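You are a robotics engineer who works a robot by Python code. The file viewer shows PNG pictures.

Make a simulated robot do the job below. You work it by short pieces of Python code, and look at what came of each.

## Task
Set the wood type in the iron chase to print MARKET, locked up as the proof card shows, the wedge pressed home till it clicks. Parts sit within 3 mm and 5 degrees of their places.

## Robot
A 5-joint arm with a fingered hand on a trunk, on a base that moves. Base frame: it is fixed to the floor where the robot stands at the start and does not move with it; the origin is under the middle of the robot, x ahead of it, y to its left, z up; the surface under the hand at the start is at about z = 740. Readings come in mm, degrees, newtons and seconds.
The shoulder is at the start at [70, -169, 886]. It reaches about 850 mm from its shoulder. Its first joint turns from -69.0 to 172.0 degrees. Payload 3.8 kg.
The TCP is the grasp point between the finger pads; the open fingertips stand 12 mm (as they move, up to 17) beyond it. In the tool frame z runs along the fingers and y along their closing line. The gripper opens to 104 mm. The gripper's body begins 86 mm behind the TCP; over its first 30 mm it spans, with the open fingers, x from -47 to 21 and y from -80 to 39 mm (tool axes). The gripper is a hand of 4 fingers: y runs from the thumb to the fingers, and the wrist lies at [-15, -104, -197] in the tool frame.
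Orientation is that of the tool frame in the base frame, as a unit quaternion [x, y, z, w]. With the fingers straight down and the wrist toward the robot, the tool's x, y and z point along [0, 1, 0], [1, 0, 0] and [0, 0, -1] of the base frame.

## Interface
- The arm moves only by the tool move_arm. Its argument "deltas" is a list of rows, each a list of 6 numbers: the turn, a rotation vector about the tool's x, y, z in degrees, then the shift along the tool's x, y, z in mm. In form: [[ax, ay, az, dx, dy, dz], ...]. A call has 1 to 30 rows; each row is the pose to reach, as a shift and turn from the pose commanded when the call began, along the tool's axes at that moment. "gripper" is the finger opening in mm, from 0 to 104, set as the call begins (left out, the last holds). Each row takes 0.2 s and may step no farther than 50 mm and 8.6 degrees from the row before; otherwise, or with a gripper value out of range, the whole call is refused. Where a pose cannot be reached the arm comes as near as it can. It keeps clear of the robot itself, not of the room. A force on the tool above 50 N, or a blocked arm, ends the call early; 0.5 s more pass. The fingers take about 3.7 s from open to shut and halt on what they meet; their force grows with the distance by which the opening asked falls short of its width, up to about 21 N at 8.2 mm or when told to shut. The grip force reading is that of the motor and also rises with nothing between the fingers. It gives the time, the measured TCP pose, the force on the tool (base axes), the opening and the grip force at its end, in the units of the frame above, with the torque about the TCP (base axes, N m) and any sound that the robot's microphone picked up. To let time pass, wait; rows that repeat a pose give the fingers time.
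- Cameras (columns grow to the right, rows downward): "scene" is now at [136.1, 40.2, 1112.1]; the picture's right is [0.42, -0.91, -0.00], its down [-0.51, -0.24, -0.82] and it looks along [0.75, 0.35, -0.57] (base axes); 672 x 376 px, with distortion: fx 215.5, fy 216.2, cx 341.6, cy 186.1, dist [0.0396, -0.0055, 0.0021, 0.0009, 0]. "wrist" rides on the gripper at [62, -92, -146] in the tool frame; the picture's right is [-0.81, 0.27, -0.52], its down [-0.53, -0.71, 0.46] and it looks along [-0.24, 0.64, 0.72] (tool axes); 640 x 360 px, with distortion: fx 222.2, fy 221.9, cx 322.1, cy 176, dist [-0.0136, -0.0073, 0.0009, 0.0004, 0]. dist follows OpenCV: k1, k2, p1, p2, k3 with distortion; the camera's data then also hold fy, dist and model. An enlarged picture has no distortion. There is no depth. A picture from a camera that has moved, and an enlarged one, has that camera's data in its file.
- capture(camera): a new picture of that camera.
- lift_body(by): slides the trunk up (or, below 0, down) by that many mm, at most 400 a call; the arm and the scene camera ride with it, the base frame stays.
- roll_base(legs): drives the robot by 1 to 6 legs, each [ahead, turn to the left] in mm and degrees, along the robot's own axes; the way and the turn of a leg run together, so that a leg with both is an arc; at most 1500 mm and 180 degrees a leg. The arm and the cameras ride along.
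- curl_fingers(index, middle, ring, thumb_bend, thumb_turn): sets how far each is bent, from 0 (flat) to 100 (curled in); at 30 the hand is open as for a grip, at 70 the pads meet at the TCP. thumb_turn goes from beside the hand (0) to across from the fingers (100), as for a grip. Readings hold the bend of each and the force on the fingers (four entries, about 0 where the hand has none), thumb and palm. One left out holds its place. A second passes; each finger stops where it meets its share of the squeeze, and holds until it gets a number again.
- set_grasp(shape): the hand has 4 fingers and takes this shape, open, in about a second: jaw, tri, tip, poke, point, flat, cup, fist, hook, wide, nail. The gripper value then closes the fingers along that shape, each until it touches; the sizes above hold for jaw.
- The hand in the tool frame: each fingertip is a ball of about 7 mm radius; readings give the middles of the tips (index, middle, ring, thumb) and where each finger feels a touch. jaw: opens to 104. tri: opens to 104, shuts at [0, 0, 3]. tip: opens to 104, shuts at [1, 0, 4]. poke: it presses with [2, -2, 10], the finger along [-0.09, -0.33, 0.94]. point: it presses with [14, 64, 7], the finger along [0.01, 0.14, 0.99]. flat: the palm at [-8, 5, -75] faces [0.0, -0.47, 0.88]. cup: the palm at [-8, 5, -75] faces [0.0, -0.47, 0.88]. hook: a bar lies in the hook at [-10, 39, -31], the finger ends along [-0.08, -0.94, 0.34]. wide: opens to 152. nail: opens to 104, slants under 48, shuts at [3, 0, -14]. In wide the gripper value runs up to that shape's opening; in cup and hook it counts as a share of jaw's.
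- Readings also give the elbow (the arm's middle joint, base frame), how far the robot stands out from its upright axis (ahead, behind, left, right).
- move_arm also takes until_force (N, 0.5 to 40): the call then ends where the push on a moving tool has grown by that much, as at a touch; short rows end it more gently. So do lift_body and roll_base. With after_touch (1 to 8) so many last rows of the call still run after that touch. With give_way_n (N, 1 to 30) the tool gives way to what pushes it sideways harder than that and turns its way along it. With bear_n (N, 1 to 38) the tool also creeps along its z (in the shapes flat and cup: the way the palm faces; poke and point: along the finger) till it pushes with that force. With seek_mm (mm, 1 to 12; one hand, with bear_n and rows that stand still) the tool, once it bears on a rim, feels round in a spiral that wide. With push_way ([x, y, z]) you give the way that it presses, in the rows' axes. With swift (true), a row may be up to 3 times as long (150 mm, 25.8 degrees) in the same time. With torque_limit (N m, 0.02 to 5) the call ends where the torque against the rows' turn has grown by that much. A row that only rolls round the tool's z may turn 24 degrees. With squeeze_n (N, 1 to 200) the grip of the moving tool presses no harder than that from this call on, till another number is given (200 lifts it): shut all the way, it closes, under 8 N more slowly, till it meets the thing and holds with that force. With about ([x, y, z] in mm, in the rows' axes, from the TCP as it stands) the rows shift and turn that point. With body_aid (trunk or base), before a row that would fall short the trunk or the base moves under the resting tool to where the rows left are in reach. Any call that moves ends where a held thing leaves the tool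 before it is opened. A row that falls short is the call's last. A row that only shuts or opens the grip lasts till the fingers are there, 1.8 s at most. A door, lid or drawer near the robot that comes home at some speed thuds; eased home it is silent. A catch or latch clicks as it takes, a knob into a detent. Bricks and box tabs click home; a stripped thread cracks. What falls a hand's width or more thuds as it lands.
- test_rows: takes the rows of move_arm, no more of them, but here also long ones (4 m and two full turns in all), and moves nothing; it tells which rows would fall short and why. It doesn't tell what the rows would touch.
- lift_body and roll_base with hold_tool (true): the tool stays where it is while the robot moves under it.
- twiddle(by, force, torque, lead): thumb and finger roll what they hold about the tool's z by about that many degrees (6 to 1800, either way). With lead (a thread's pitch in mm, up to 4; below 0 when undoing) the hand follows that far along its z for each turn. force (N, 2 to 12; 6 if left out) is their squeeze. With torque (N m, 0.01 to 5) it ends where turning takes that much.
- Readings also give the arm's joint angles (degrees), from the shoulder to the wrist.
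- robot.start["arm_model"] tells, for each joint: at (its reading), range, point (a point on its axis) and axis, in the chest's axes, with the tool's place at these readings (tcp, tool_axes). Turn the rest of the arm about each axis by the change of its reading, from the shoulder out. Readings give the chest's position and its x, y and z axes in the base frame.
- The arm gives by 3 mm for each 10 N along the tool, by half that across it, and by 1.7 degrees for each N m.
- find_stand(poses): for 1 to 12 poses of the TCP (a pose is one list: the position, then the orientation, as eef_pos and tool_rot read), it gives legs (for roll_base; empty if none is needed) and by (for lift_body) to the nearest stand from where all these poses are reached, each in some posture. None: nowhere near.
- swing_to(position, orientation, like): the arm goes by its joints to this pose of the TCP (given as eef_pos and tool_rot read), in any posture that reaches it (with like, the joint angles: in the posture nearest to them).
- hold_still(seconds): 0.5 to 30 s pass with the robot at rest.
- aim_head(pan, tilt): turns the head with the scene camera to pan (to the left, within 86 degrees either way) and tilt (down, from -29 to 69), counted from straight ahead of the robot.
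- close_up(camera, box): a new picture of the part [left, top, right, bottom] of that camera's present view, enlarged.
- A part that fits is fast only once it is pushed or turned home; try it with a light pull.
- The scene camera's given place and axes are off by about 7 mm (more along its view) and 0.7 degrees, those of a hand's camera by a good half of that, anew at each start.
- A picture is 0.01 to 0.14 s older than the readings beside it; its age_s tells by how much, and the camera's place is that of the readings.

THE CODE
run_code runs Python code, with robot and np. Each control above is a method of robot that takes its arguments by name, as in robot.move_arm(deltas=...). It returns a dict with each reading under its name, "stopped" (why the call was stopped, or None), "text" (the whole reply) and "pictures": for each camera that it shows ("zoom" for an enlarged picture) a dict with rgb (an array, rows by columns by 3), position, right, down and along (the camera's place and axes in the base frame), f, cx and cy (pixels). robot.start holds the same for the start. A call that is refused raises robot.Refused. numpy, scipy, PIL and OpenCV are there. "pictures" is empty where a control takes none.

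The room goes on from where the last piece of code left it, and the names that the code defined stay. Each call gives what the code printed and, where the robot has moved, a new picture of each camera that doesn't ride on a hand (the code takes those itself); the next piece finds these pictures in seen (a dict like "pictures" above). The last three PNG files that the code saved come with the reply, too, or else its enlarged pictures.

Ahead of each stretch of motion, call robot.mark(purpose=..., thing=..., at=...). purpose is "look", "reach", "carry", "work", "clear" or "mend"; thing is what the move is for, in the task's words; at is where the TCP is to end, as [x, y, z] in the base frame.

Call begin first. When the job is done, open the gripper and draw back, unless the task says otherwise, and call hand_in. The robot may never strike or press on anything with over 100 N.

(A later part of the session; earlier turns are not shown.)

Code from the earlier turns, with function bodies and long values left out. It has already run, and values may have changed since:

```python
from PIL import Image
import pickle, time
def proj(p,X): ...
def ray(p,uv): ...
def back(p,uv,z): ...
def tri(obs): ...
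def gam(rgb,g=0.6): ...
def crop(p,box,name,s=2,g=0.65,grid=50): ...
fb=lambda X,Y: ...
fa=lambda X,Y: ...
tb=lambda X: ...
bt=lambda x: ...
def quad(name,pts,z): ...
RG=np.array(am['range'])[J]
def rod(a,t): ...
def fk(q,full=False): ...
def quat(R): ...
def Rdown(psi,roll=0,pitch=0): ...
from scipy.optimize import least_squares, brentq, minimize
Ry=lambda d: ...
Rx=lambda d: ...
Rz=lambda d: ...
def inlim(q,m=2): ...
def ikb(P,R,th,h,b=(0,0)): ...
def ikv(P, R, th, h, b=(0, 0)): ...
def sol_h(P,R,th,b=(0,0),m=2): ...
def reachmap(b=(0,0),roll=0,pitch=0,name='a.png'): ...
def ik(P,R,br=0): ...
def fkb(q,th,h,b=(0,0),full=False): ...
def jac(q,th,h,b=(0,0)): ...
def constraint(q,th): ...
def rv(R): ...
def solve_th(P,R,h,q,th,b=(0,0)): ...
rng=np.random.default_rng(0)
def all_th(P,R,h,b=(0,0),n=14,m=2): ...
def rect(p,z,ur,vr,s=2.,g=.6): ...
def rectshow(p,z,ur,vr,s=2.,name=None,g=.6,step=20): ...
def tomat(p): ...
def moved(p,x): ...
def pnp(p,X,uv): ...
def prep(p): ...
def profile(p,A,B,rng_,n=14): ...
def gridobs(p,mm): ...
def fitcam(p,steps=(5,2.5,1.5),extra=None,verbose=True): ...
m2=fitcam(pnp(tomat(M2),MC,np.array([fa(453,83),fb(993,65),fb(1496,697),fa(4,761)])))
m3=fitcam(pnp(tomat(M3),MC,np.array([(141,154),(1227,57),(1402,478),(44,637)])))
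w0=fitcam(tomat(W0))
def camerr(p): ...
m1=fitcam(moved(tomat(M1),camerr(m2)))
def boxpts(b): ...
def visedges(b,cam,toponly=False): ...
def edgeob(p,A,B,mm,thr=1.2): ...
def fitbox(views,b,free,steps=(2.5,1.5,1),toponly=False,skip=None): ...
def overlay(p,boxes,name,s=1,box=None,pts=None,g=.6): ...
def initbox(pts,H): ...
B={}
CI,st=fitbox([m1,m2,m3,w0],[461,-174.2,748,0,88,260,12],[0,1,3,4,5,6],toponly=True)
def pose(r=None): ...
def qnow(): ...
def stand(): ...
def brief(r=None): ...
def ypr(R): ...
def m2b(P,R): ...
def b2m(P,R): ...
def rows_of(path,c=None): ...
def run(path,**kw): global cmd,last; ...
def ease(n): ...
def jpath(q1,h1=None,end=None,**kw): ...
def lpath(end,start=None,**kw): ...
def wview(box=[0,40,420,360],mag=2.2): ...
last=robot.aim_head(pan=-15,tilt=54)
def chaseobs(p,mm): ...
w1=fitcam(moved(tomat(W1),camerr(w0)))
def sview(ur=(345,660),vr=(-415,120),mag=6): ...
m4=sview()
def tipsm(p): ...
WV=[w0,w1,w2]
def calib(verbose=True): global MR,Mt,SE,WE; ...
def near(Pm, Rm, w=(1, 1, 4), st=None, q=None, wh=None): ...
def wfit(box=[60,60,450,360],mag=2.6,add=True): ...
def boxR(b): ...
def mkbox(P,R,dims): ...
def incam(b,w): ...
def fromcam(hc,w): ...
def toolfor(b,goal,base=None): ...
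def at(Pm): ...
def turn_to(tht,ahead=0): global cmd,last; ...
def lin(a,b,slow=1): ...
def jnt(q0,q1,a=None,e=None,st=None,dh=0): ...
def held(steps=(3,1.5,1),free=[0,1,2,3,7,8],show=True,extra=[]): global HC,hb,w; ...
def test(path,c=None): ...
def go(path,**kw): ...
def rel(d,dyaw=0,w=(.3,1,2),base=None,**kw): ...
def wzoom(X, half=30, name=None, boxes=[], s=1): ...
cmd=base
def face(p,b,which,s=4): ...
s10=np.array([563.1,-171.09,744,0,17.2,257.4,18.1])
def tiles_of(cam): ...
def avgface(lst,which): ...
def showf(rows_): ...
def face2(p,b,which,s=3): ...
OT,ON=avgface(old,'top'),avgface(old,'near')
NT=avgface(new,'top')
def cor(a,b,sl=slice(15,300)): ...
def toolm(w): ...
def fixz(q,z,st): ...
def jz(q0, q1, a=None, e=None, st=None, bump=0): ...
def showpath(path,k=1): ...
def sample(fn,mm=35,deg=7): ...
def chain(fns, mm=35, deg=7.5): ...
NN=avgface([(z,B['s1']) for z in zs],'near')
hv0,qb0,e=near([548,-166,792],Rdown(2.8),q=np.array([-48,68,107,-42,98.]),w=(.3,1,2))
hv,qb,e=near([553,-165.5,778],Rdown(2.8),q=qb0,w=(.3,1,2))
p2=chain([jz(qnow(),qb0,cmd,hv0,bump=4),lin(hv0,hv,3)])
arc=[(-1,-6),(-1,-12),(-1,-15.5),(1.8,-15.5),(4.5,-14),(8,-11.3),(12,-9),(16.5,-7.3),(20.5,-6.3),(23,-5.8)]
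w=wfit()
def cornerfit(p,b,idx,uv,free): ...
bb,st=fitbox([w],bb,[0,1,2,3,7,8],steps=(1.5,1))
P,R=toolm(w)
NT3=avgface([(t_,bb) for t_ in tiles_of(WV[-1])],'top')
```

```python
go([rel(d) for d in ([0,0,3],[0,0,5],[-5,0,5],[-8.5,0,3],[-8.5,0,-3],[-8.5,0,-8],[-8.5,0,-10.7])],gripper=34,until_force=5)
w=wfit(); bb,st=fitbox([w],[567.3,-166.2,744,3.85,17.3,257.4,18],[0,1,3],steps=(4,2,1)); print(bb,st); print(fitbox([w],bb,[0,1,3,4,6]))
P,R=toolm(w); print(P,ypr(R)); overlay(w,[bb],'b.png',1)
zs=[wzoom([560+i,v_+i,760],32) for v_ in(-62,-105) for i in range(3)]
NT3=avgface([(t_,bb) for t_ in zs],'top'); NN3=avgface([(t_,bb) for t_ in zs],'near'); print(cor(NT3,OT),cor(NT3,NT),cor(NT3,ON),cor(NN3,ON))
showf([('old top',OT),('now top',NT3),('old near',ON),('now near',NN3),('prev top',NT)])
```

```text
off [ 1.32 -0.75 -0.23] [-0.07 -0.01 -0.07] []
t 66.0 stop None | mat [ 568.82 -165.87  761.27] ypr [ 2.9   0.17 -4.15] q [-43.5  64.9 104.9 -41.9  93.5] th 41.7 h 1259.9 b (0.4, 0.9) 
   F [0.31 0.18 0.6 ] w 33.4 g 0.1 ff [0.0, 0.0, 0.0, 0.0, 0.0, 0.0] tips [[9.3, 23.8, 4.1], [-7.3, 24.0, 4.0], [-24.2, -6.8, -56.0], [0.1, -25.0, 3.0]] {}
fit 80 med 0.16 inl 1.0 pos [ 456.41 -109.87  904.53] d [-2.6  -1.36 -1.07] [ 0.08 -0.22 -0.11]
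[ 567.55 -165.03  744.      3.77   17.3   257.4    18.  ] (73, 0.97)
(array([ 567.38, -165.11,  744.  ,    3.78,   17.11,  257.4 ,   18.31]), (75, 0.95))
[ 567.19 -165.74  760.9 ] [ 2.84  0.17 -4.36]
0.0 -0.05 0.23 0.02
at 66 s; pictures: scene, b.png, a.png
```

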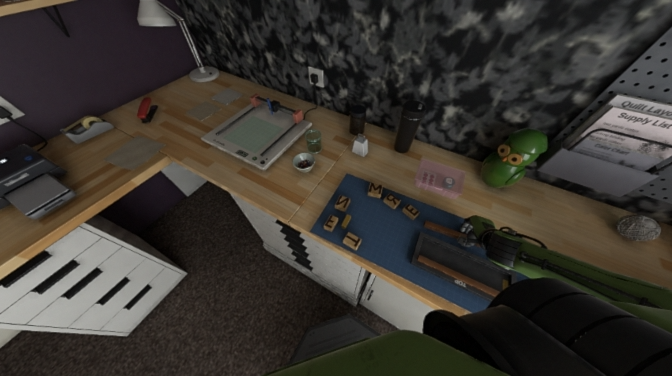

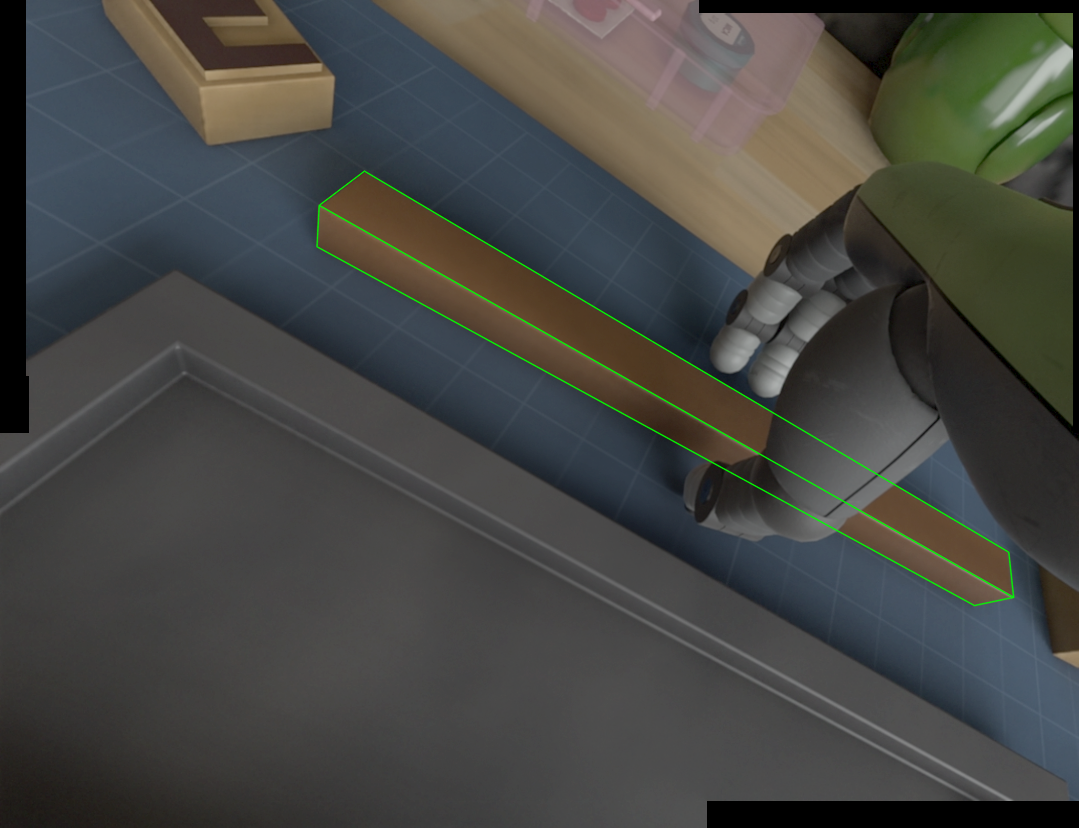

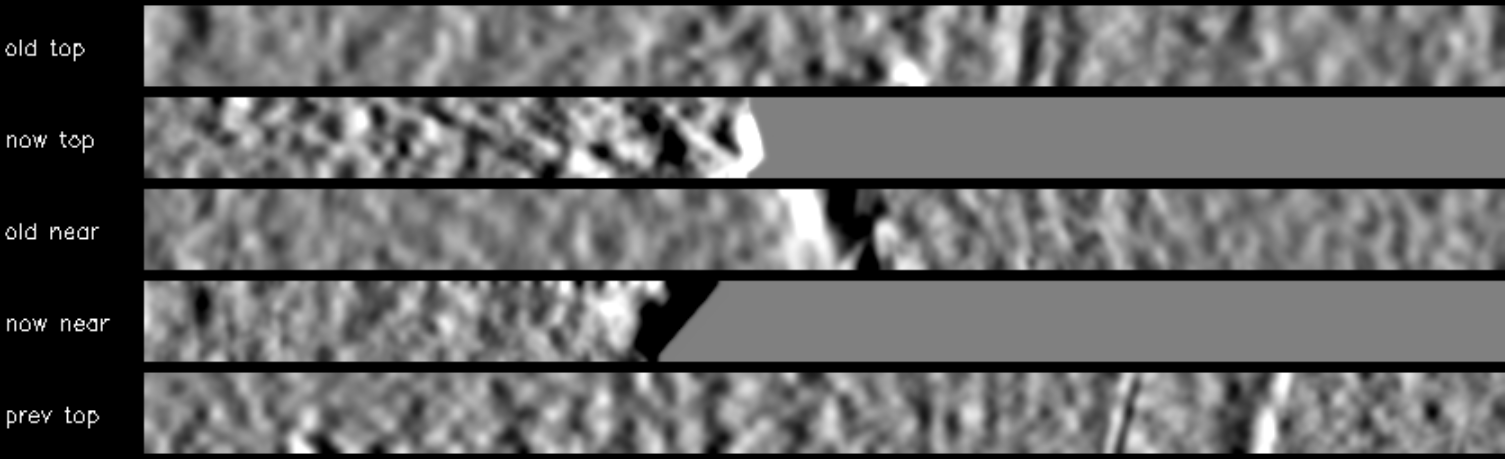

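```python
zs+=[wzoom([560+rng.uniform(-6,6),v_+rng.uniform(-8,8),760],rng.uniform(30,36)) for v_ in(-62,-62,-100,-265) for i in range(4)]
NT3=avgface([(t_,bb) for t_ in zs],'top'); NN3=avgface([(t_,bb) for t_ in zs],'near')
def bestcor(a,b,sl=slice(18,250)):
    return max((cor(np.roll(a,k,1),b,sl),k) for k in range(-5,6))
F_={'oldtop':OT,'oldnear':ON,'prevtop':NT,'prevnear':NN}
for n,a in (('nowtop',NT3),('nownear',NN3)):
    for k,v in F_.items(): print(n,k,bestcor(a,v),'flip',bestcor(a[::-1],v),'| right',bestcor(a,v,slice(640,740)),bestcor(a[::-1],v,slice(640,740)))
showf([('old top',OT),('old top m2',avgface([(m,s10) for m in(m1,m2,m3,m4,w0,w1)],'top')),('now top',NT3),('old near',ON),('now near',NN3),('prev top',NT),('prev near',NN)])
```

```text
nowtop oldtop (0.13, -5) flip (0.08, 5) | right (0.35, -5) (0.13, 5)
nowtop oldnear (0.11, 4) flip (0.12, 5) | right (0.07, -5) (0.16, 0)
nowtop prevtop (0.11, 5) flip (0.12, 5) | right (0.02, -5) (-0.06, 5)
numpy/lib/_function_base_impl.py:3065: RuntimeWarning: invalid value encountered in divide
  c /= stddev[:, None]
numpy/lib/_function_base_impl.py:3066: RuntimeWarning: invalid value encountered in divide
  c /= stddev[None, :]
nowtop prevnear (0.34, -1) flip (0.15, 0) | right (nan, -5) (nan, -5)
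nownear oldtop (0.71, -1) flip (0.24, -1) | right (0.83, -2) (0.23, 2)
nownear oldnear (0.15, 0) flip (0.06, 5) | right (0.19, -5) (0.09, 5)
nownear prevtop (0.21, 3) flip (0.15, 2) | right (0.11, -5) (0.14, 4)
nownear prevnear (0.2, 5) flip (-0.0, 5) | right (nan, -5) (nan, -5)
at 66 s; pictures: a.png
```

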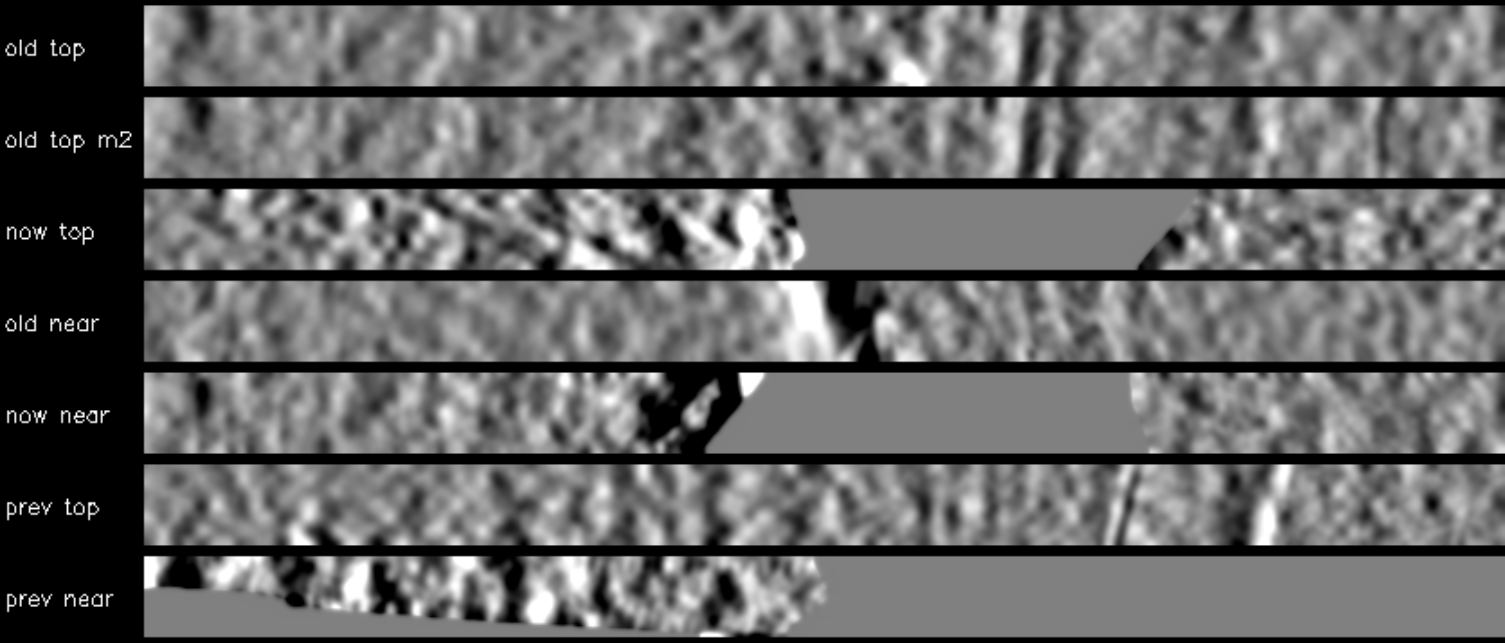

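```python
robot.mark(purpose='mend',thing='first strip',at=at([589,-164,761]))
arc=[(5,2),(11.3,3.3),(14.2,4.8),(17.7,7.5),(21.7,9.8),(26.2,11.5),(29.5,13),(30,17),(25,18),(21,15),(21,8),(21,3),(21,0.3)]
go([rel([a,.5+a*.06,z]) for a,z in arc],until_force=5)
w=wfit(); Image.fromarray(gam(w['rgb'])).save('b.png')
res=[fitbox([w],[u_,-163.7,744,3.8,17.3,257.4,18],[0,1,3],steps=(4,2,1)) for u_ in(585,589)]; bb,st=max(res,key=lambda x:x[1][0]*x[1][1]); print(bb,st)
P,R=toolm(w); print(P,ypr(R)); overlay(w,[bb],'b.png',1)
zs=[wzoom([582+rng.uniform(-6,6),v_+rng.uniform(-8,8),760],rng.uniform(30,36)) for v_ in(-62,-62,-100,-265) for i in range(2)]
NT4=avgface([(t_,bb) for t_ in zs],'top'); NN4=avgface([(t_,bb) for t_ in zs],'near'); print(bestcor(NT4,OT),bestcor(NT4,OT,slice(640,740)),bestcor(NN4,ON))
```

```text
off [-0.18 -1.07  0.57] [ 0.01  0.09 -0.01] []
t 69.1 stop None | mat [ 588.32 -164.43  762.37] ypr [ 2.85  0.3  -6.2 ] q [-39.7  62.8 102.  -40.7  90.1] th 41.7 h 1259.9 b (0.3, 0.8) 
   F [ 0.04  0.09 -0.2 ] w 33.4 g 0.0 ff [0.1, 0.0, 0.1, 0.1, 0.0, 0.1] tips [[9.3, 23.8, 4.1], [-7.3, 24.0, 4.0], [-24.2, -6.8, -56.0], [0.1, -25.0, 3.0]] {}
fit 104 med 0.12 inl 0.99 pos [ 471.7  -108.36  901.52] d [-1.53 -1.92 -0.78] [ 0.05 -0.29 -0.2 ]
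[ 588.54 -163.85  744.      3.06   17.3   257.4    18.  ] (73, 0.97)
[ 587.67 -163.91  761.87] [ 2.88  0.16 -6.49]
(0.7, 0) (0.88, 0) (0.52, 0)
at 69 s; pictures: scene, b.png
```

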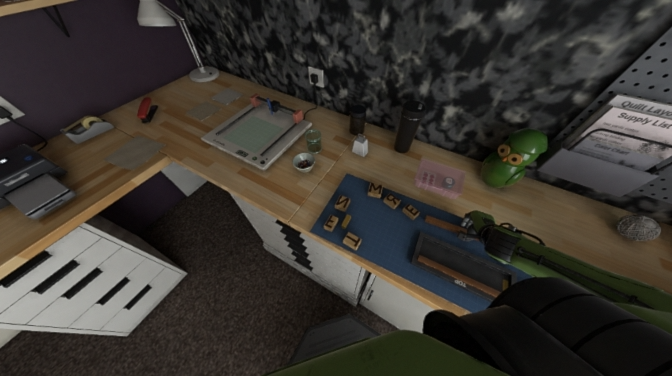

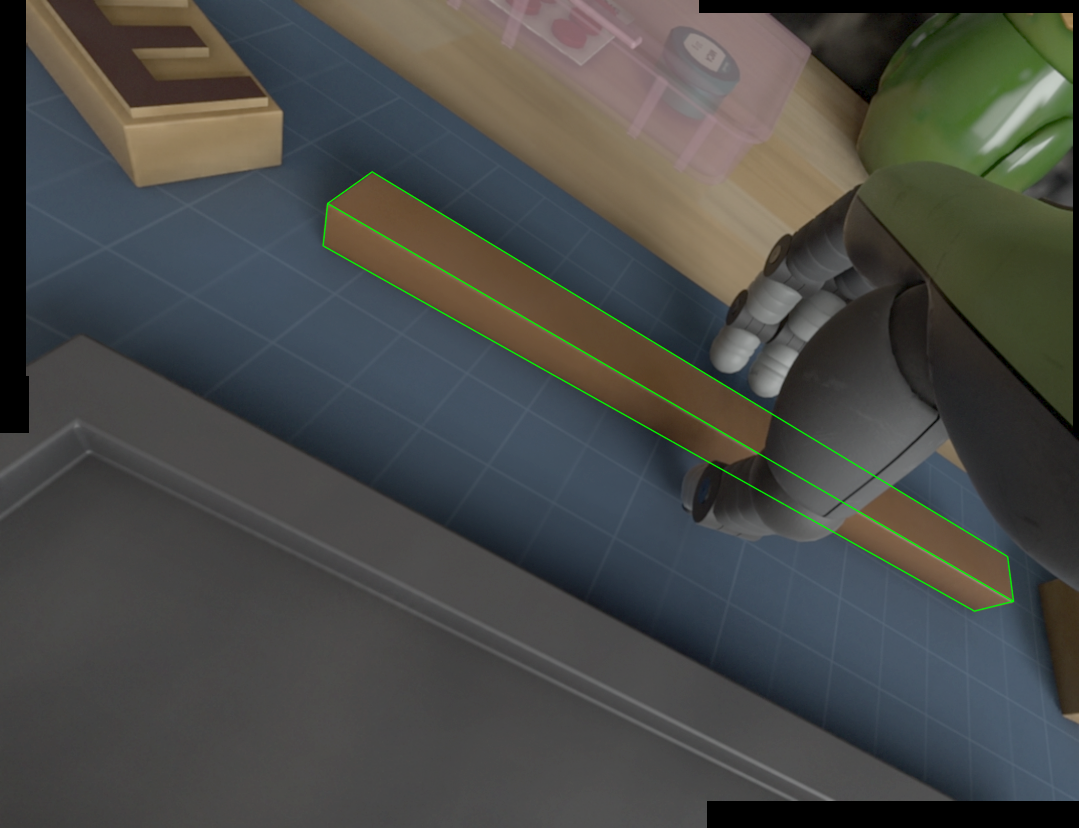

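```python
d=rel([.5,0,-1.5]); go([d,d],gripper=0,squeeze_n=12)
if last['grip_force']<8: go([d],gripper=0)
w=wfit(); hb,st=fitbox([w],bb,[0,1,3]); print(hb,st); HC=incam(hb,w)
Pm,Rm=toolfor(hb,[494,-174.5,756,0]); print(Pm,ypr(Rm)); th,h,b=stand()
for t_ in (26,28,30,32,34,36): print(t_,near(Pm,Rm,st=(26.5+t_,h,b),w=(.3,1,2))[1:])
```

```text
off [0.57 0.32 1.87] [-0.07  0.05 -0.01] ['touch: [[9.0, 7.0, 4.1], [-8.6, 6.7, 3.9], -, [-0.3, -10.9, 4.4]]']
t 70.0 stop None | mat [ 589.57 -163.04  762.17] ypr [ 2.85  0.26 -6.35] q [-39.2  62.3 101.6 -40.6  89.5] th 41.7 h 1259.9 b (0.4, 0.9) 
   F [0.  0.  0.5] w 12.4 g 3.2 ff [1.0, 1.4, 0.0, 0.0, 1.5, 0.0] tips [[9.0, 13.3, 4.8], [-8.7, 13.3, 4.8], [-24.2, -6.8, -56.0], [0.1, -17.5, 3.0]] {'touch': [[9.0, 7.0, 4.1], [-8.6, 6.7, 3.9], None, [-0.3, -10.9, 4.4]]}
off [-0.59 -0.22  0.57] [-0.07  0.05 -0.01] ['mean force: [0.3, 0.3, 0.17]', 'touch: [[7.8, 7.1, 3.1], [-7.4, 7.4, 2.6], -, [-0.5, -11.1, 2.9]]']
t 71.3 stop None | mat [ 588.41 -163.58  760.87] ypr [ 2.85  0.26 -6.35] q [-39.   62.  101.7 -40.7  89.2] th 41.7 h 1259.9 b (0.4, 0.8) 
   F [-0.45  0.22 -0.3 ] w 13.9 g 11.7 ff [5.3, 5.5, 0.1, 0.0, 10.9, 0.0] tips [[7.4, 11.2, 4.3], [-7.8, 13.6, 3.8], [-25.1, -6.4, -65.1], [0.1, -16.5, 3.1]] {'mean force': [0.3, 0.3, 0.17], 'touch': [[7.8, 7.1, 3.1], [-7.4, 7.4, 2.6], None, [-0.5, -11.1, 2.9]]}
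fit 108 med 0.1 inl 0.99 pos [ 472.14 -107.64  899.37] d [-3.19 -2.73 -0.03] [ 0.14 -0.23 -0.22]
[ 587.26 -163.54  744.      2.41   17.3   257.4    18.  ] (77, 0.91)
[ 495.74 -174.39  772.3 ] [ 0.43  0.22 -6.28]
26 (array([-28.8 ,  42.13, 116.13, -52.42,  58.14]), array([-0.69, -0.02,  0.  ,  0.  ]))
28 (array([-31.57,  45.71, 116.45, -52.37,  63.66]), array([ 0.24,  0.01, -0.  ,  0.  ]))
30 (array([-34.58,  49.45, 116.7 , -52.22,  69.48]), array([ 1.24,  0.02, -0.  ,  0.  ]))
32 (array([-37.87,  53.39, 116.89, -51.96,  75.63]), array([ 2.34,  0.01, -0.  ,  0.  ]))
34 (array([-41.49,  57.62, 117.  , -51.55,  82.23]), array([ 3.56, -0.02, -0.  ,  0.  ]))
36 (array([-45.54,  62.26, 117.02, -50.97,  89.42]), array([ 4.96, -0.1 ,  0.01,  0.  ]))
at 71 s; pictures: scene, 393_zoom.png, 394_zoom.png, 395_zoom.png
```

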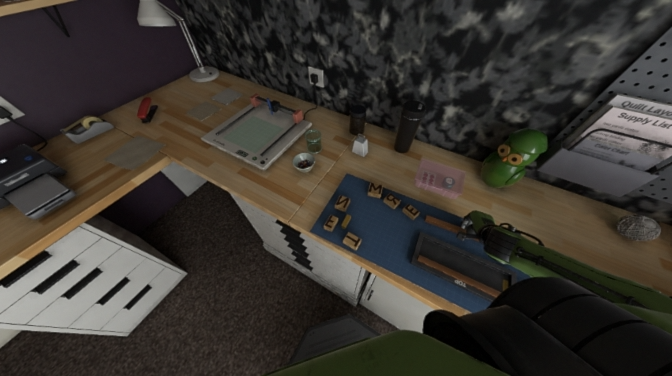

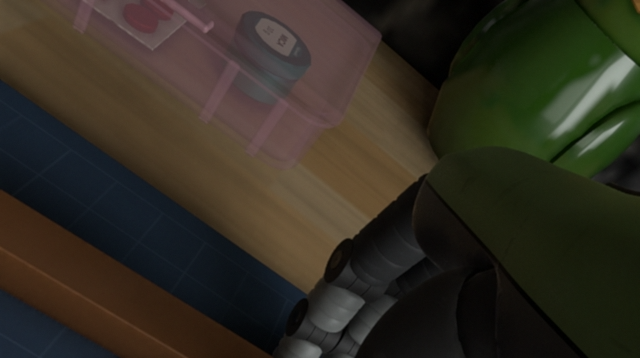

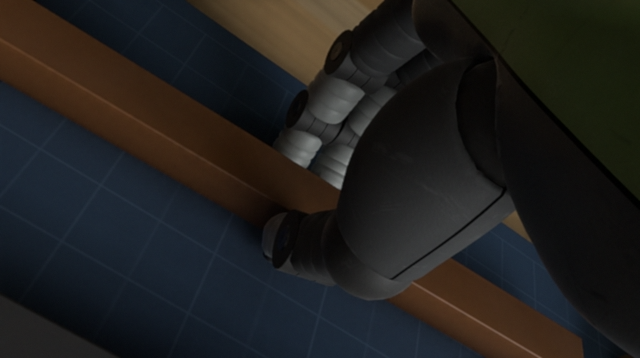

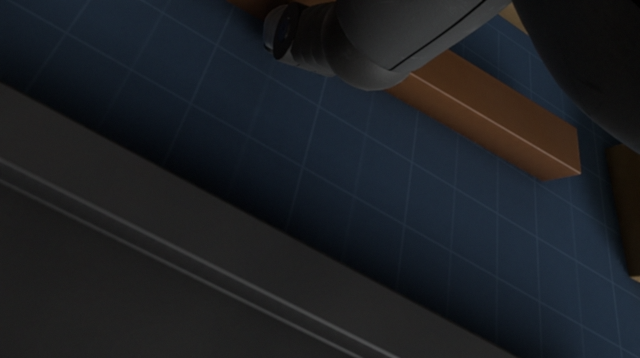

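```python
robot.mark(purpose='carry',thing='first strip',at=at(Pm))
up,qa,_=near(b2m(*cmd)[0]+[0,0,30],b2m(*cmd)[1],w=(.3,1,2)); _,qb,e=near(Pm+[-2,0,22],Rm,st=(26.5+29,h,b),w=(.3,1,2))
p1=chain([lin(cmd,up,2.5),jz(qa,qb,up,bump=3)]); showpath(p1); go(p1)
turn_to(29)
hv=near(Pm+[-1,0,9],Rm,w=(.3,1,2))[0]; go(chain([lin(cmd,hv,5)]))
held(extra=[B['s2']]); print(boxpts(hb)[:4])
```

```text
[[ 589.  -163.4  766.8    2.8    0.2   -6. ]
 [ 589.  -163.4  778.5    2.8    0.2   -5.5]
 [ 589.  -163.4  790.3    2.8    0.1   -5.1]
 [ 572.3 -141.9  793.2    4.9   -0.4   -5.3]
 [ 555.9 -120.1  795.1    7.1   -0.6   -5.5]
 [ 540.5  -97.6  795.6    9.5   -0.4   -5.7]
 [ 526.6  -74.1  794.9   11.9    0.    -5.9]
 [ 520.1  -62.   794.3   13.2    0.2   -6. ]]
off [0.1  1.2  0.37] [-0.07  0.   -0.2 ] ['touch: [[8.1, 6.5, 3.3], [-7.6, 6.0, 3.1], -, [-0.3, -10.7, 3.5]]']
t 73.5 stop None | mat [520.24 -60.8  794.67] ypr [13.37  0.2  -6.11] q [-35.1  52.2 120.9 -55.1  71.2] th 41.7 h 1259.9 b (0.5, 0.8) 
   F [-0.13 -0.27  0.2 ] w 13.8 g 12.3 ff [5.4, 5.5, 0.0, 0.0, 11.1, 0.0] tips [[7.4, 11.2, 4.3], [-7.8, 13.6, 3.8], [-24.2, -3.4, -66.5], [0.1, -16.5, 3.1]] {'touch': [[8.1, 6.5, 3.3], [-7.6, 6.0, 3.1], None, [-0.3, -10.7, 3.5]]}
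['touch: [[7.9, 6.8, 3.3], [-7.6, 7.0, 2.5], -, [0.1, -11.3, 3.7]]']
t 75.0 stop None | mat [ 494.23 -171.77  794.97] ypr [ 0.83  0.1  -6.11] q [-35.1  52.2 120.9 -55.1  71.2] th 29.2 h 1259.9 b (0.2, 0.6) 
   F [-0.27 -0.09 -0.7 ] w 13.3 g 12.1 ff [5.5, 5.5, 0.0, 0.1, 11.0, 0.1] tips [[7.4, 11.2, 4.3], [-8.3, 11.7, 3.7], [-24.2, -3.4, -66.5], [0.1, -16.5, 3.1]] {'touch': [[7.9, 6.8, 3.3], [-7.6, 7.0, 2.5], None, [0.1, -11.3, 3.7]]}
off [-0.07 -0.51  0.47] [-0.05  0.06  0.11] ['touch: [[7.6, 7.2, 3.1], [-7.5, 7.2, 2.2], -, [-0.2, -10.9, 3.5]]']
t 76.8 stop None | mat [ 494.68 -174.9   781.77] ypr [ 0.33  0.3  -5.74] q [-34.3  50.  118.4 -53.4  69.4] th 29.2 h 1259.9 b (0.4, 0.7) 
   F [-0.18  0.09 -1.  ] w 13.3 g 12.3 ff [5.5, 5.5, 0.0, 0.0, 11.0, 0.0] tips [[7.4, 11.2, 4.3], [-8.3, 11.7, 3.7], [-24.2, -3.4, -66.5], [0.1, -16.5, 3.1]] {'touch': [[7.6, 7.2, 3.1], [-7.5, 7.2, 2.2], None, [-0.2, -10.9, 3.5]]}
fit 139 med 0.2 inl 0.93 pos [ 382.33 -114.94  922.37] d [-1.65 -2.27 -1.53] [ 0.16 -0.02 -0.24]
pred [ 492.81 -175.76  765.28   -0.17   17.3   257.4    18.      0.1     0.86] 
held [ 492.82 -176.19  765.51    0.18   17.3   257.4    18.     -0.13   -0.19] (79, 0.94)
[[ 501.08  -47.47  765.25]
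 [ 501.87 -304.86  765.82]
 [ 484.57 -304.92  765.76]
 [ 483.78  -47.52  765.19]]
at 77 s; pictures: scene, a.png
```

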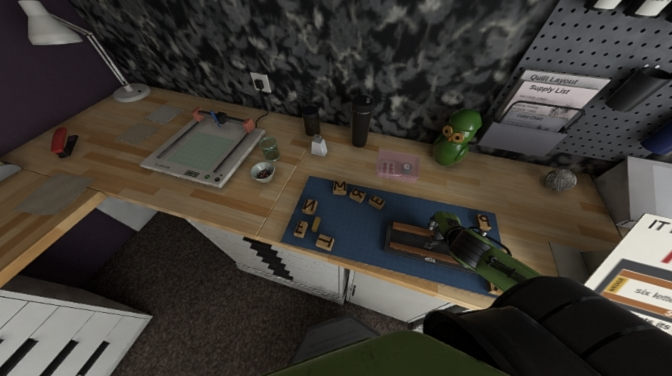

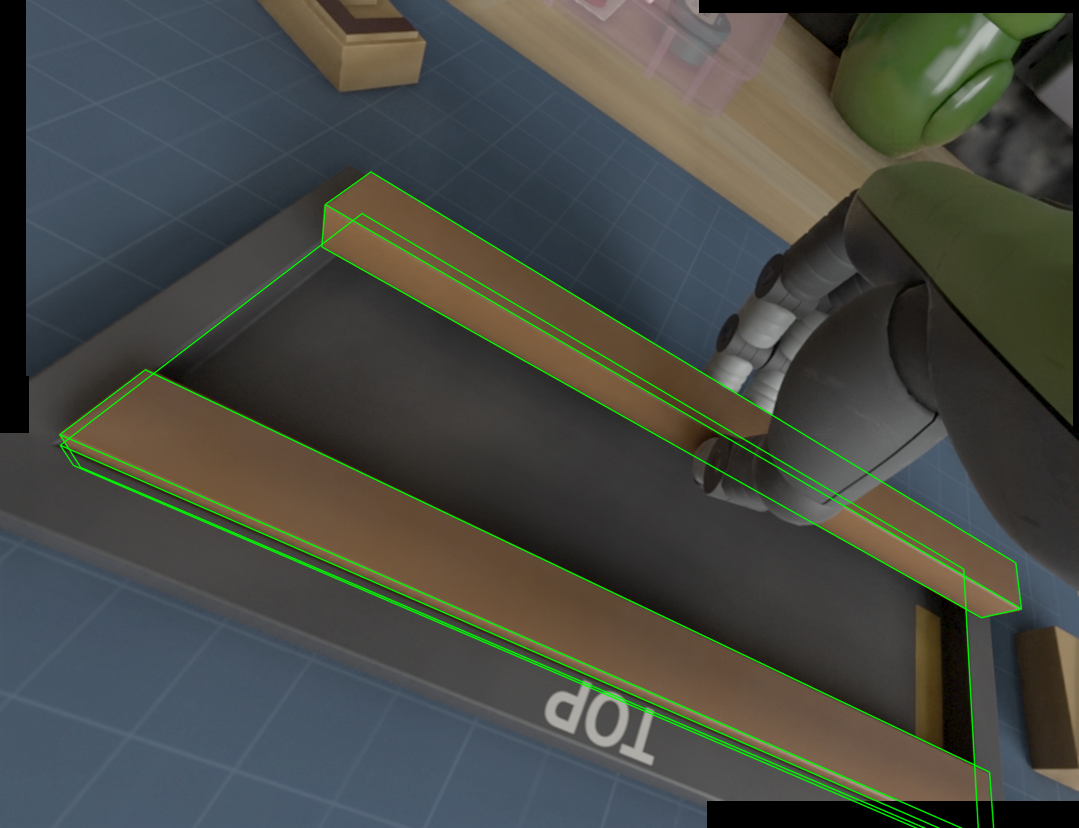

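```python
go([rel([.8,1.5,-2],-.1),rel([.8,1.5,-3.8],-.1)])
held(show=False); dv=-174.55-hb[1]; du=494.2-hb[0]; dv=dv if abs(dv)>.35 else 0; dz=hb[2]-754.6; print(du,dv,dz)
go([rel([du,dv,-z],-hb[3]*.7) for z in np.linspace(.5 if dv else 2,dz,4)],until_force=2.5)
held(extra=[B['s2']]); print(boxpts(hb)[:4])
```

```text
off [-1.23 -0.71 -0.73] [-0.09 -0.09  0.  ] ['touch: [[8.3, 7.3, 2.8], [-8.8, 7.0, 4.7], -, [-0.7, -10.9, 3.2]]']
t 77.7 stop None | mat [ 494.32 -173.6   776.77] ypr [ 0.33  0.14 -5.7 ] q [-33.5  48.4 117.6 -53.2  67.7] th 29.2 h 1259.9 b (0.3, 0.8) 
   F [ 0.76 -0.27 -0.3 ] w 13.1 g 11.8 ff [5.0, 5.9, 0.0, 0.0, 10.8, 0.0] tips [[7.4, 11.2, 4.3], [-8.5, 12.2, 3.6], [-24.2, -3.4, -66.5], [-0.6, -15.8, 3.1]] {'touch': [[8.3, 7.3, 2.8], [-8.8, 7.0, 4.7], None, [-0.7, -10.9, 3.2]]}
fit 138 med 0.23 inl 0.91 pos [ 382.94 -112.34  917.92] d [-1.97 -0.88 -0.88] [ 0.15 -0.14 -0.28]
pred [ 493.11 -173.81  760.86    0.13   17.3   257.4    18.     -0.1    -0.09] 
held [ 493.33 -174.25  760.77    2.15   17.3   257.4    18.     -0.07   -0.24] (77, 0.94)
0.8669588325831796 0 6.166532048932936
off [ 0.72 -0.89 -0.06] [0.   0.18 0.11] ['touch: [[8.4, 6.8, 2.7], [-9.2, 6.5, 3.6], -, [-1.0, -10.9, 3.5]]']
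t 78.8 stop None | mat [ 497.13 -173.78  771.27] ypr [-1.26  0.42 -5.16] q [-32.2  46.6 116.5 -54.   67. ] th 29.2 h 1259.9 b (0.3, 0.8) 
   F [-0.63  0.31 -0.6 ] w 13.3 g 12.2 ff [5.5, 6.1, 0.0, 0.0, 11.5, 0.1] tips [[7.4, 11.2, 4.3], [-8.5, 12.2, 3.6], [-24.2, -3.4, -66.5], [-0.6, -16.2, 2.6]] {'touch': [[8.4, 6.8, 2.7], [-9.2, 6.5, 3.6], None, [-1.0, -10.9, 3.5]]}
fit 125 med 0.18 inl 0.93 pos [ 387.22 -109.97  913.04] d [-2.56 -1.78 -0.16] [ 0.07 -0.08 -0.29]
pred [ 494.91 -174.52  755.06    0.55   17.3   257.4    18.      0.05    0.11] 
held [ 494.94 -174.32  755.16    0.22   17.3   257.4    18.      0.04    0.65] (78, 0.92)
[[ 503.1   -45.59  755.15]
 [ 504.07 -302.98  754.97]
 [ 486.77 -303.05  755.17]
 [ 485.8   -45.65  755.35]]
at 79 s; pictures: scene, a.png
```

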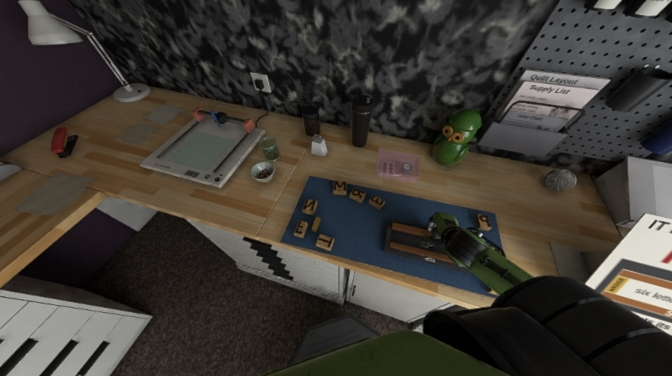

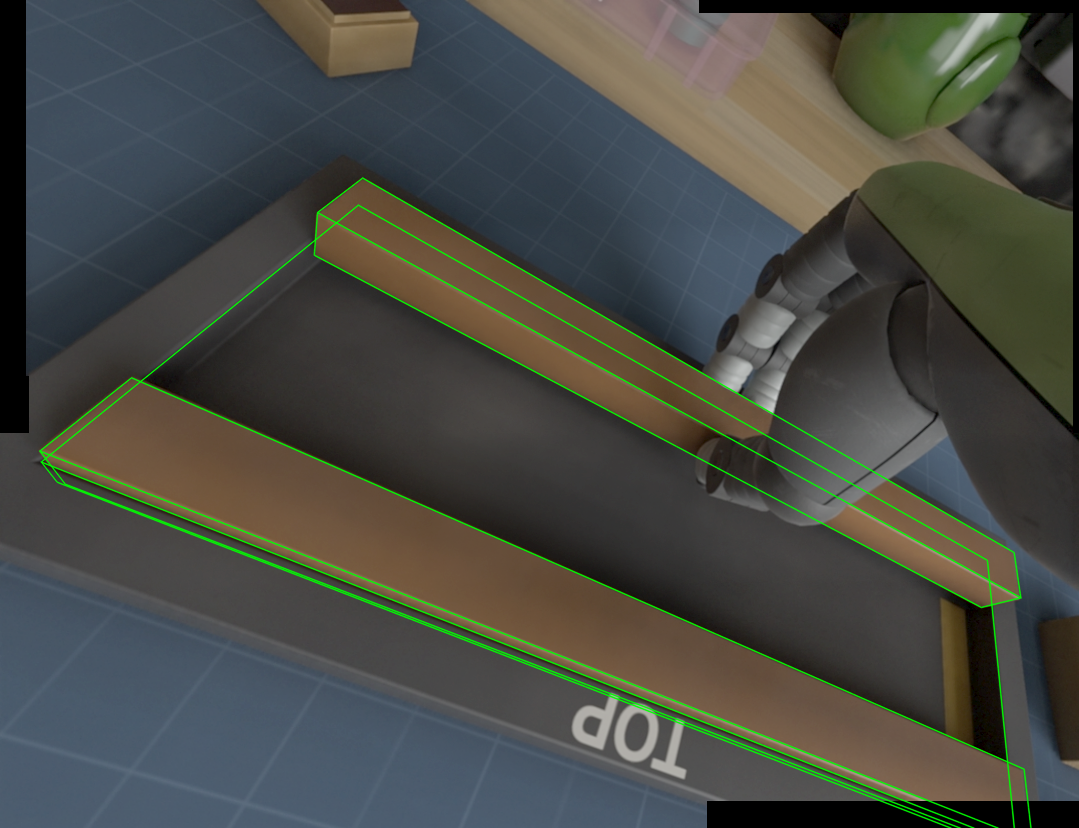

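```python
go([rel([1.3,0,0],-.2)],until_force=3)
robot.mark(purpose='clear',thing='first strip',at=at([498,-174,800]))
go([cmd],gripper=34)
w=wfit(); B['s1'],st=fitbox([w],[495.8,-174.5,748,0,17.3,257.4,18,0,0],[0,1,2,3,7,8],steps=(2,1)); print(B['s1'],st); print(boxpts(B['s1'])[4:])
print(fitbox([w],B['s2'],[0,1,3,4],toponly=True))
overlay(w,[B['s1'],B['s2'],CI],'a.png',1);
```

```text
off [-0.62 -1.2  -0.06] [ 0.06  0.2  -0.09] ['touch: [[7.8, 7.0, 2.9], [-8.4, 7.7, 4.1], -, [-1.7, -10.8, 3.4]]']
t 79.2 stop None | mat [ 497.09 -174.09  771.27] ypr [-1.26  0.42 -5.16] q [-32.2  46.6 116.5 -54.   67. ] th 29.2 h 1259.9 b (0.3, 0.8) 
   F [ 0.27  0.54 -0.8 ] w 13.4 g 12.3 ff [5.4, 6.8, 0.0, 0.1, 11.6, 0.1] tips [[7.4, 11.2, 4.3], [-8.5, 12.2, 3.6], [-24.2, -3.4, -66.5], [-0.6, -16.2, 2.6]] {'touch': [[7.8, 7.0, 2.9], [-8.4, 7.7, 4.1], None, [-1.7, -10.8, 3.4]]}
off [-0.44 -1.29 -0.16] [ 0.06  0.2  -0.09] ['mean force: [-0.09, -0.13, 0.14]']
t 80.5 stop None | mat [ 497.27 -174.18  771.17] ypr [-1.26  0.42 -5.16] q [-32.2  46.6 116.4 -53.9  67. ] th 29.2 h 1259.9 b (0.3, 0.8) 
   F [-0.22  0.22  0.8 ] w 33.6 g 0.0 ff [0.0, 0.0, 0.1, 0.0, 0.0, 0.0] tips [[9.1, 24.0, 4.2], [-7.8, 23.4, 3.8], [-25.1, -7.0, -56.4], [0.1, -24.9, 2.5]] {'mean force': [-0.09, -0.13, 0.14]}
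fit 124 med 0.19 inl 0.92 pos [ 387.38 -110.26  912.82] d [-2.58 -1.76 -0.28] [ 0.07 -0.09 -0.3 ]
[ 495.68 -174.49  747.75   -0.17   17.3   257.4    18.     -0.14    0.89] (78, 0.92)
[[ 504.99  -45.77  765.3 ]
 [ 504.23 -303.17  765.94]
 [ 486.93 -303.12  766.21]
 [ 487.7   -45.72  765.56]]
(array([ 425.66, -174.21,  748.  ,   -0.03,   19.04,  257.4 ,   18.  ]), (47, 1.0))
at 81 s; pictures: scene, a.png
```

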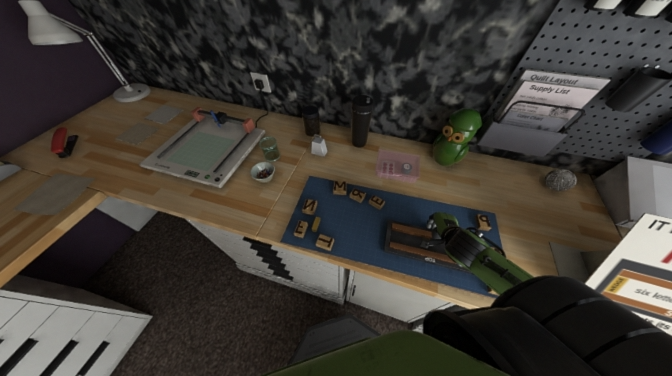

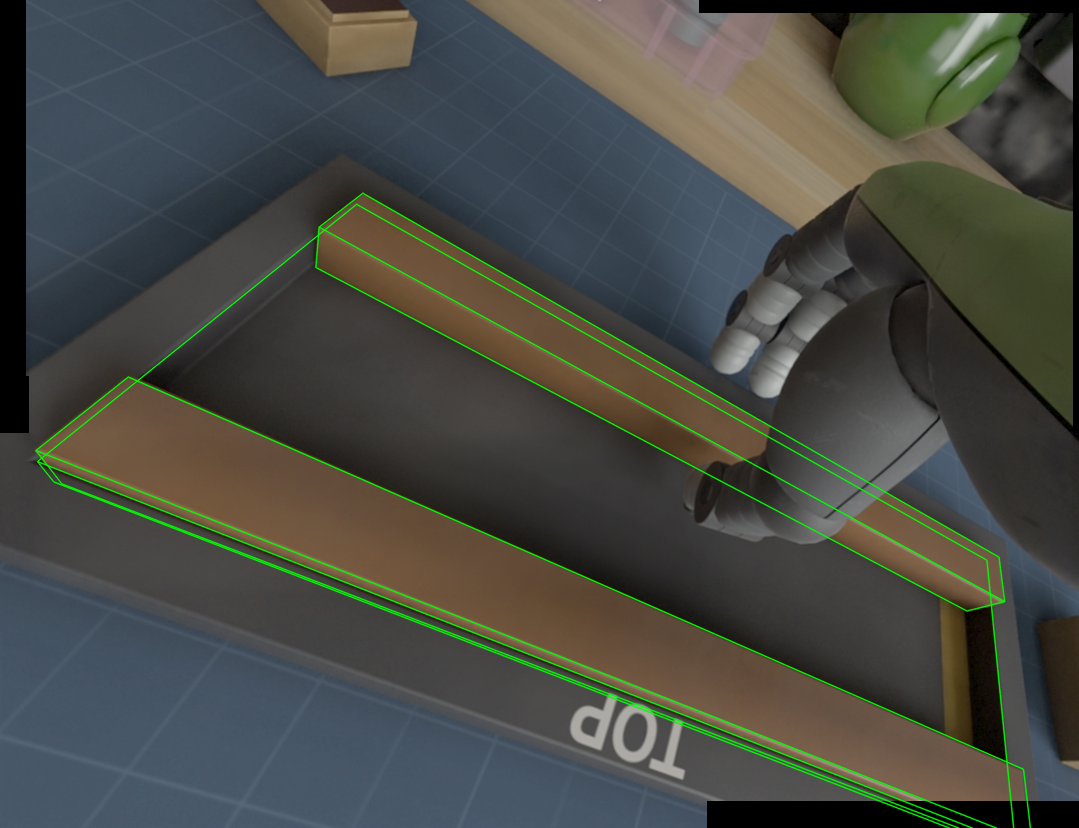

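```python
B['s1']=np.array([495.9,-174.5,748,-.12,17.3,257.4,18]); B['s2']=np.array([426.5,-174.3,748,0,17.3,257.4,18]); calib()
# boxes with yaw = direction of the head, L=49.5 along it
for k,hd,wd in (('M',0,49.6),('A',0,43.5),('K',0,39.6),('R',90,37.6),('E',270,31.5),('T',-90,35.5)):
    B[k]=np.r_[B[k][:3],(B[k][3]+hd+180)%360-180,49.5,wd,20.8]; print(k,B[k])
GV={'M':-70.4,'A':-117.6,'R':-158.8,'K':-198.0,'E':-234.2,'T':-268.3}
def margin(q): return float(np.minimum(q-[-66,-5,2,-115,-172],RG[:,1]-q).min())
def best(Pm,Rm,h):
    o=[]
    for s in all_th(*m2b(np.array(Pm,float),Rm),h,n=8,m=0):
        a,bb=constraint(s[:5],s[5]); o.append((min(margin(s[:5]),14)-25*np.linalg.norm(a),h,s,a))
    return o
def options(k,offs,rolls=(-14,-7,0,7,14),pitches=(-4,0,4),hs=(1200,1260,1320,1380,1440),top=5):
    res=[]
    for off_ in offs:
        for ro in rolls:
            for pi_ in pitches:
                A=[x for h in hs for x in best([*B[k][:2],764],Rdown(B[k][3]+off_,ro,pi_),h)]
                if not A: continue
                Cc=[x for h in hs for x in best([461.2,GV[k],775],Rdown(180+off_,ro,pi_),h)]
                c=[(min(a[0],c[0])+.2*(a[0]+c[0])-abs(a[1]-c[1])/40-abs(ro)*.15-abs(pi_)*.4-abs(a[2][5]-c[2][5])*.02,off_,ro,pi_,a,c) for a in A for c in Cc]
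                if c: res.append(max(c,key=lambda x:x[0]))
    res.sort(key=lambda x:-x[0])
    for off_ in offs:
        for sc,o,ro,pi_,a,c in [r for r in res if r[1]==off_][:top]:
            print(k,round(sc,1),'off',o,'roll',ro,'pitch',pi_,'| pick',a[1],round(a[2][5]-26.5),a[2][:5].round(),a[3],'| place',c[1],round(c[2][5]-26.5),c[2][:5].round(),c[3])
t=time.time(); options('M',(0,90,-90),top=4); print(time.time()-t)
```

```text
calib [-2.88  1.19  5.59 -0.  ] WE [ 2.6   0.75 -6.56 -0.11 -0.01  0.24] SE [-6.22  3.14  7.77  0.71  0.69 -0.1 ] rms 0.94
M [613.9  169.87 744.    11.53  49.5   49.6   20.8 ]
A [ 476.22 -374.5   744.      1.34   49.5    43.5    20.8 ]
K [ 387.13 -359.72  744.     -0.97   49.5    39.6    20.8 ]
R [596.92  95.19 744.    72.41  49.5   37.6   20.8 ]
E [ 583.42   19.03  744.   -112.03   49.5    31.5    20.8 ]
T [384.21 163.04 744.   -95.44  49.5   35.5   20.8 ]
M 5.1 off 0 roll 14 pitch 0 | pick 1380 82 [-29.  46.  70. -24. 104.] [-0.06 -0.04 -0.01] | place 1380 18 [  37.    1.   25. -102. -158.] [-0.    0.02 -0.  ]
M 4.0 off 0 roll 14 pitch 4 | pick 1380 92 [-41.  50.  66. -17. 121.] [-0.06 -0.06  0.02] | place 1380 19 [  29.    2.   42. -106. -158.] [-0.    0.04 -0.  ]
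M 1.3 off 0 roll 7 pitch 4 | pick 1380 42 [ 19.  11.  55. -42.  32.] [ 0.04 -0.06  0.02] | place 1380 12 [  32.   -2.   38. -103. -164.] [-0.02  0.03  0.01]
M -5.4 off 0 roll 0 pitch 4 | pick 1380 57 [  8.  24.  64. -49.  47.] [ 0.05 -0.05  0.04] | place 1380 4 [  39.   -7.   24.  -96. -170.] [-0.07  0.01  0.05]
M 7.0 off 90 roll -14 pitch 0 | pick 1380 103 [-41.  46.  33.  40.  38.] [ 0.17  0.03 -0.18] | place 1440 48 [  4.  20.  59. -98. 126.] [-0.    0.07 -0.05]
M 6.1 off 90 roll -7 pitch 0 | pick 1320 94 [-52.  61.  56.  33.  51.] [ 0.15  0.07 -0.21] | place 1440 50 [ -3.  21.  67. -96. 133.] [-0.02  0.07 -0.05]
M 6.0 off 90 roll -14 pitch 4 | pick 1380 104 [-44.  47.  39.  33.  40.] [ 0.15  0.05 -0.17] | place 1440 44 [  5.  18.  60. -96. 123.] [-0.    0.07 -0.05]
M 4.8 off 90 roll -7 pitch -4 | pick 1320 93 [-49.  59.  52.  38.  48.] [ 0.15  0.06 -0.2 ] | place 1440 54 [ -4.  22.  65. -97. 136.] [-0.02  0.07 -0.06]
M 10.3 off -90 roll 0 pitch 0 | pick 1320 69 [  22.   30.   50. -100.  129.] [ 0.04  0.1  -0.06] | place 1440 94 [-49.  30.  36.  50.  33.] [ 0.08 -0.04 -0.15]
M 9.9 off -90 roll -7 pitch 0 | pick 1320 69 [ 29.  30.  38. -99. 123.] [ 0.08  0.11 -0.07] | place 1440 82 [-51.  35.  56.  33.  24.] [ 0.06  0.   -0.13]
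M 9.5 off -90 roll 0 pitch 4 | pick 1380 70 [ 28.  28.  28. -81. 129.] [ 0.09  0.11 -0.12] | place 1440 95 [-53.  30.  42.  42.  34.] [ 0.07 -0.02 -0.13]
M 7.8 off -90 roll -7 pitch -4 | pick 1320 73 [ 28.  32.  35. -99. 124.] [ 0.09  0.12 -0.08] | place 1440 82 [-49.  34.  50.  41.  23.] [ 0.06 -0.01 -0.14]
29.26031804084778
at 81 s; pictures: none, as the robot has not moved
```

```python
options('A',(0,180,90,-90),top=3); options('K',(0,180,90,-90),top=3)
```

```text
A 8.6 off 0 roll 14 pitch 0 | pick 1380 39 [-41.  48.  51.  22.  86.] [ 0.11 -0.05 -0.14] | place 1380 16 [  33.    4.   32. -104. -162.] [ 0.02  0.03 -0.02]
A 5.7 off 0 roll 14 pitch 4 | pick 1380 45 [-45.  48.  46.  26.  90.] [ 0.11 -0.06 -0.14] | place 1380 17 [  27.    4.   45. -107. -162.] [ 0.01  0.04 -0.01]
A 4.4 off 0 roll 7 pitch 0 | pick 1380 36 [-42.  50.  61.   8.  81.] [ 0.11 -0.03 -0.11] | place 1380 9 [  40.   -0.   22.  -99. -168.] [-0.01  0.02  0.  ]
A 1.2 off 180 roll 0 pitch 0 | pick 1260 -2 [  47.   16.   29. -112.  161.] [ 0.12 -0.03 -0.05] | place 1260 17 [-14.  16. 119. -71.  26.] [ 0.03 -0.09  0.03]
A -0.2 off 180 roll 0 pitch 4 | pick 1260 -5 [  44.   14.   37. -113.  161.] [ 0.09 -0.01 -0.02] | place 1260 12 [ -8.   8. 116. -76.  15.] [ 0.02 -0.1   0.01]
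A -0.5 off 180 roll 7 pitch 4 | pick 1320 3 [  41.   18.   26. -100.  168.] [-0.14  0.02  0.07] | place 1320 43 [-44.  48. 112. -45.  86.] [ 0.08  0.03 -0.  ]
A -7.5 off 90 roll -7 pitch 0 | pick 1260 64 [-63.  49.  26.  78.  22.] [ 0.11 -0.17 -0.15] | place 1380 43 [  -7.   24.   84. -106.  128.] [-0.02  0.09 -0.05]
A -7.6 off 90 roll -7 pitch 4 | pick 1260 72 [-62.  42.  16.  81.  22.] [ 0.12 -0.19 -0.13] | place 1380 40 [  -5.   22.   84. -105.  125.] [-0.01  0.09 -0.05]
A -9.7 off 90 roll -14 pitch -4 | pick 1260 41 [-62.  69.  54.  60.  19.] [ 0.13 -0.11 -0.22] | place 1440 48 [ -0.  22.  59. -97. 125.] [ 0.    0.07 -0.06]
A 12.0 off -90 roll -7 pitch 0 | pick 1440 29 [  2.  32.  44. -67. 108.] [ 0.05  0.04 -0.1 ] | place 1440 83 [-50.  32.  44.  44.  23.] [ 0.07 -0.03 -0.14]
A 10.8 off -90 roll -14 pitch 0 | pick 1440 30 [  9.  32.  32. -67. 102.] [ 0.1   0.02 -0.14] | place 1440 73 [-50.  35.  57.  32.  14.] [ 0.06  0.   -0.14]
A 9.5 off -90 roll -7 pitch 4 | pick 1440 24 [  6.  30.  42. -66. 103.] [ 0.05  0.05 -0.09] | place 1440 83 [-53.  34.  50.  35.  24.] [ 0.06 -0.01 -0.13]
K -0.2 off 0 roll 14 pitch 4 | pick 1380 31 [-49.  49.  72.   9.  82.] [ 0.09 -0.01 -0.13] | place 1380 13 [  27.    9.   44. -106. -169.] [ 0.03  0.04 -0.02]
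K 6.3 off 180 roll 0 pitch 4 | pick 1380 -8 [ 33.  10.  32. -98. 165.] [ 0.06  0.01 -0.04] | place 1380 39 [-39.  42.  96. -37.  71.] [0.08 0.   0.01]
K 4.9 off 180 roll 0 pitch 0 | pick 1380 -6 [ 39.  12.  18. -94. 165.] [-0.14  0.03  0.11] | place 1380 29 [-29.  33.  96. -38.  53.] [ 0.06 -0.03  0.02]
K 3.3 off 180 roll -14 pitch 4 | pick 1320 -22 [  47.    2.   20. -102.  153.] [ 0.03 -0.   -0.02] | place 1260 23 [-20.  33. 120. -77.  36.] [ 0.04 -0.09  0.06]
K -1.8 off 90 roll -7 pitch 0 | pick 1320 71 [-61.  33.  24.  76.  14.] [ 0.07 -0.16 -0.16] | place 1380 36 [  -8.   27.   83. -101.  122.] [-0.    0.09 -0.06]
K -7.5 off 90 roll 0 pitch -4 | pick 1260 76 [-63.  32.  15.  91.  21.] [ 0.08 -0.2  -0.13] | place 1380 43 [-17.  30.  87. -99. 134.] [-0.02  0.08 -0.07]
K -9.4 off 90 roll -14 pitch -4 | pick 1320 47 [-64.  52.  56.  56.   9.] [ 0.06 -0.09 -0.22] | place 1380 39 [  -5.   27.   76. -105.  117.] [ 0.01  0.08 -0.06]
K 9.1 off -90 roll -14 pitch 4 | pick 1440 21 [ -4.  27.  60. -79. 104.] [ 0.03  0.06 -0.07] | place 1440 75 [-50.  33.  41.  43.  13.] [ 0.08 -0.04 -0.15]
K 2.4 off -90 roll -14 pitch -4 | pick 1380 25 [-14.  32.  78. -94. 110.] [ 0.02  0.07 -0.08] | place 1380 61 [-57.  46.  63.  39.  15.] [ 0.07 -0.02 -0.2 ]
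K 2.1 off -90 roll -7 pitch -4 | pick 1380 26 [-19.  33.  83. -89. 118.] [ 0.    0.08 -0.08] | place 1380 70 [-58.  42.  52.  49.  22.] [ 0.07 -0.05 -0.19]
at 81 s; pictures: none, as the robot has not moved
```

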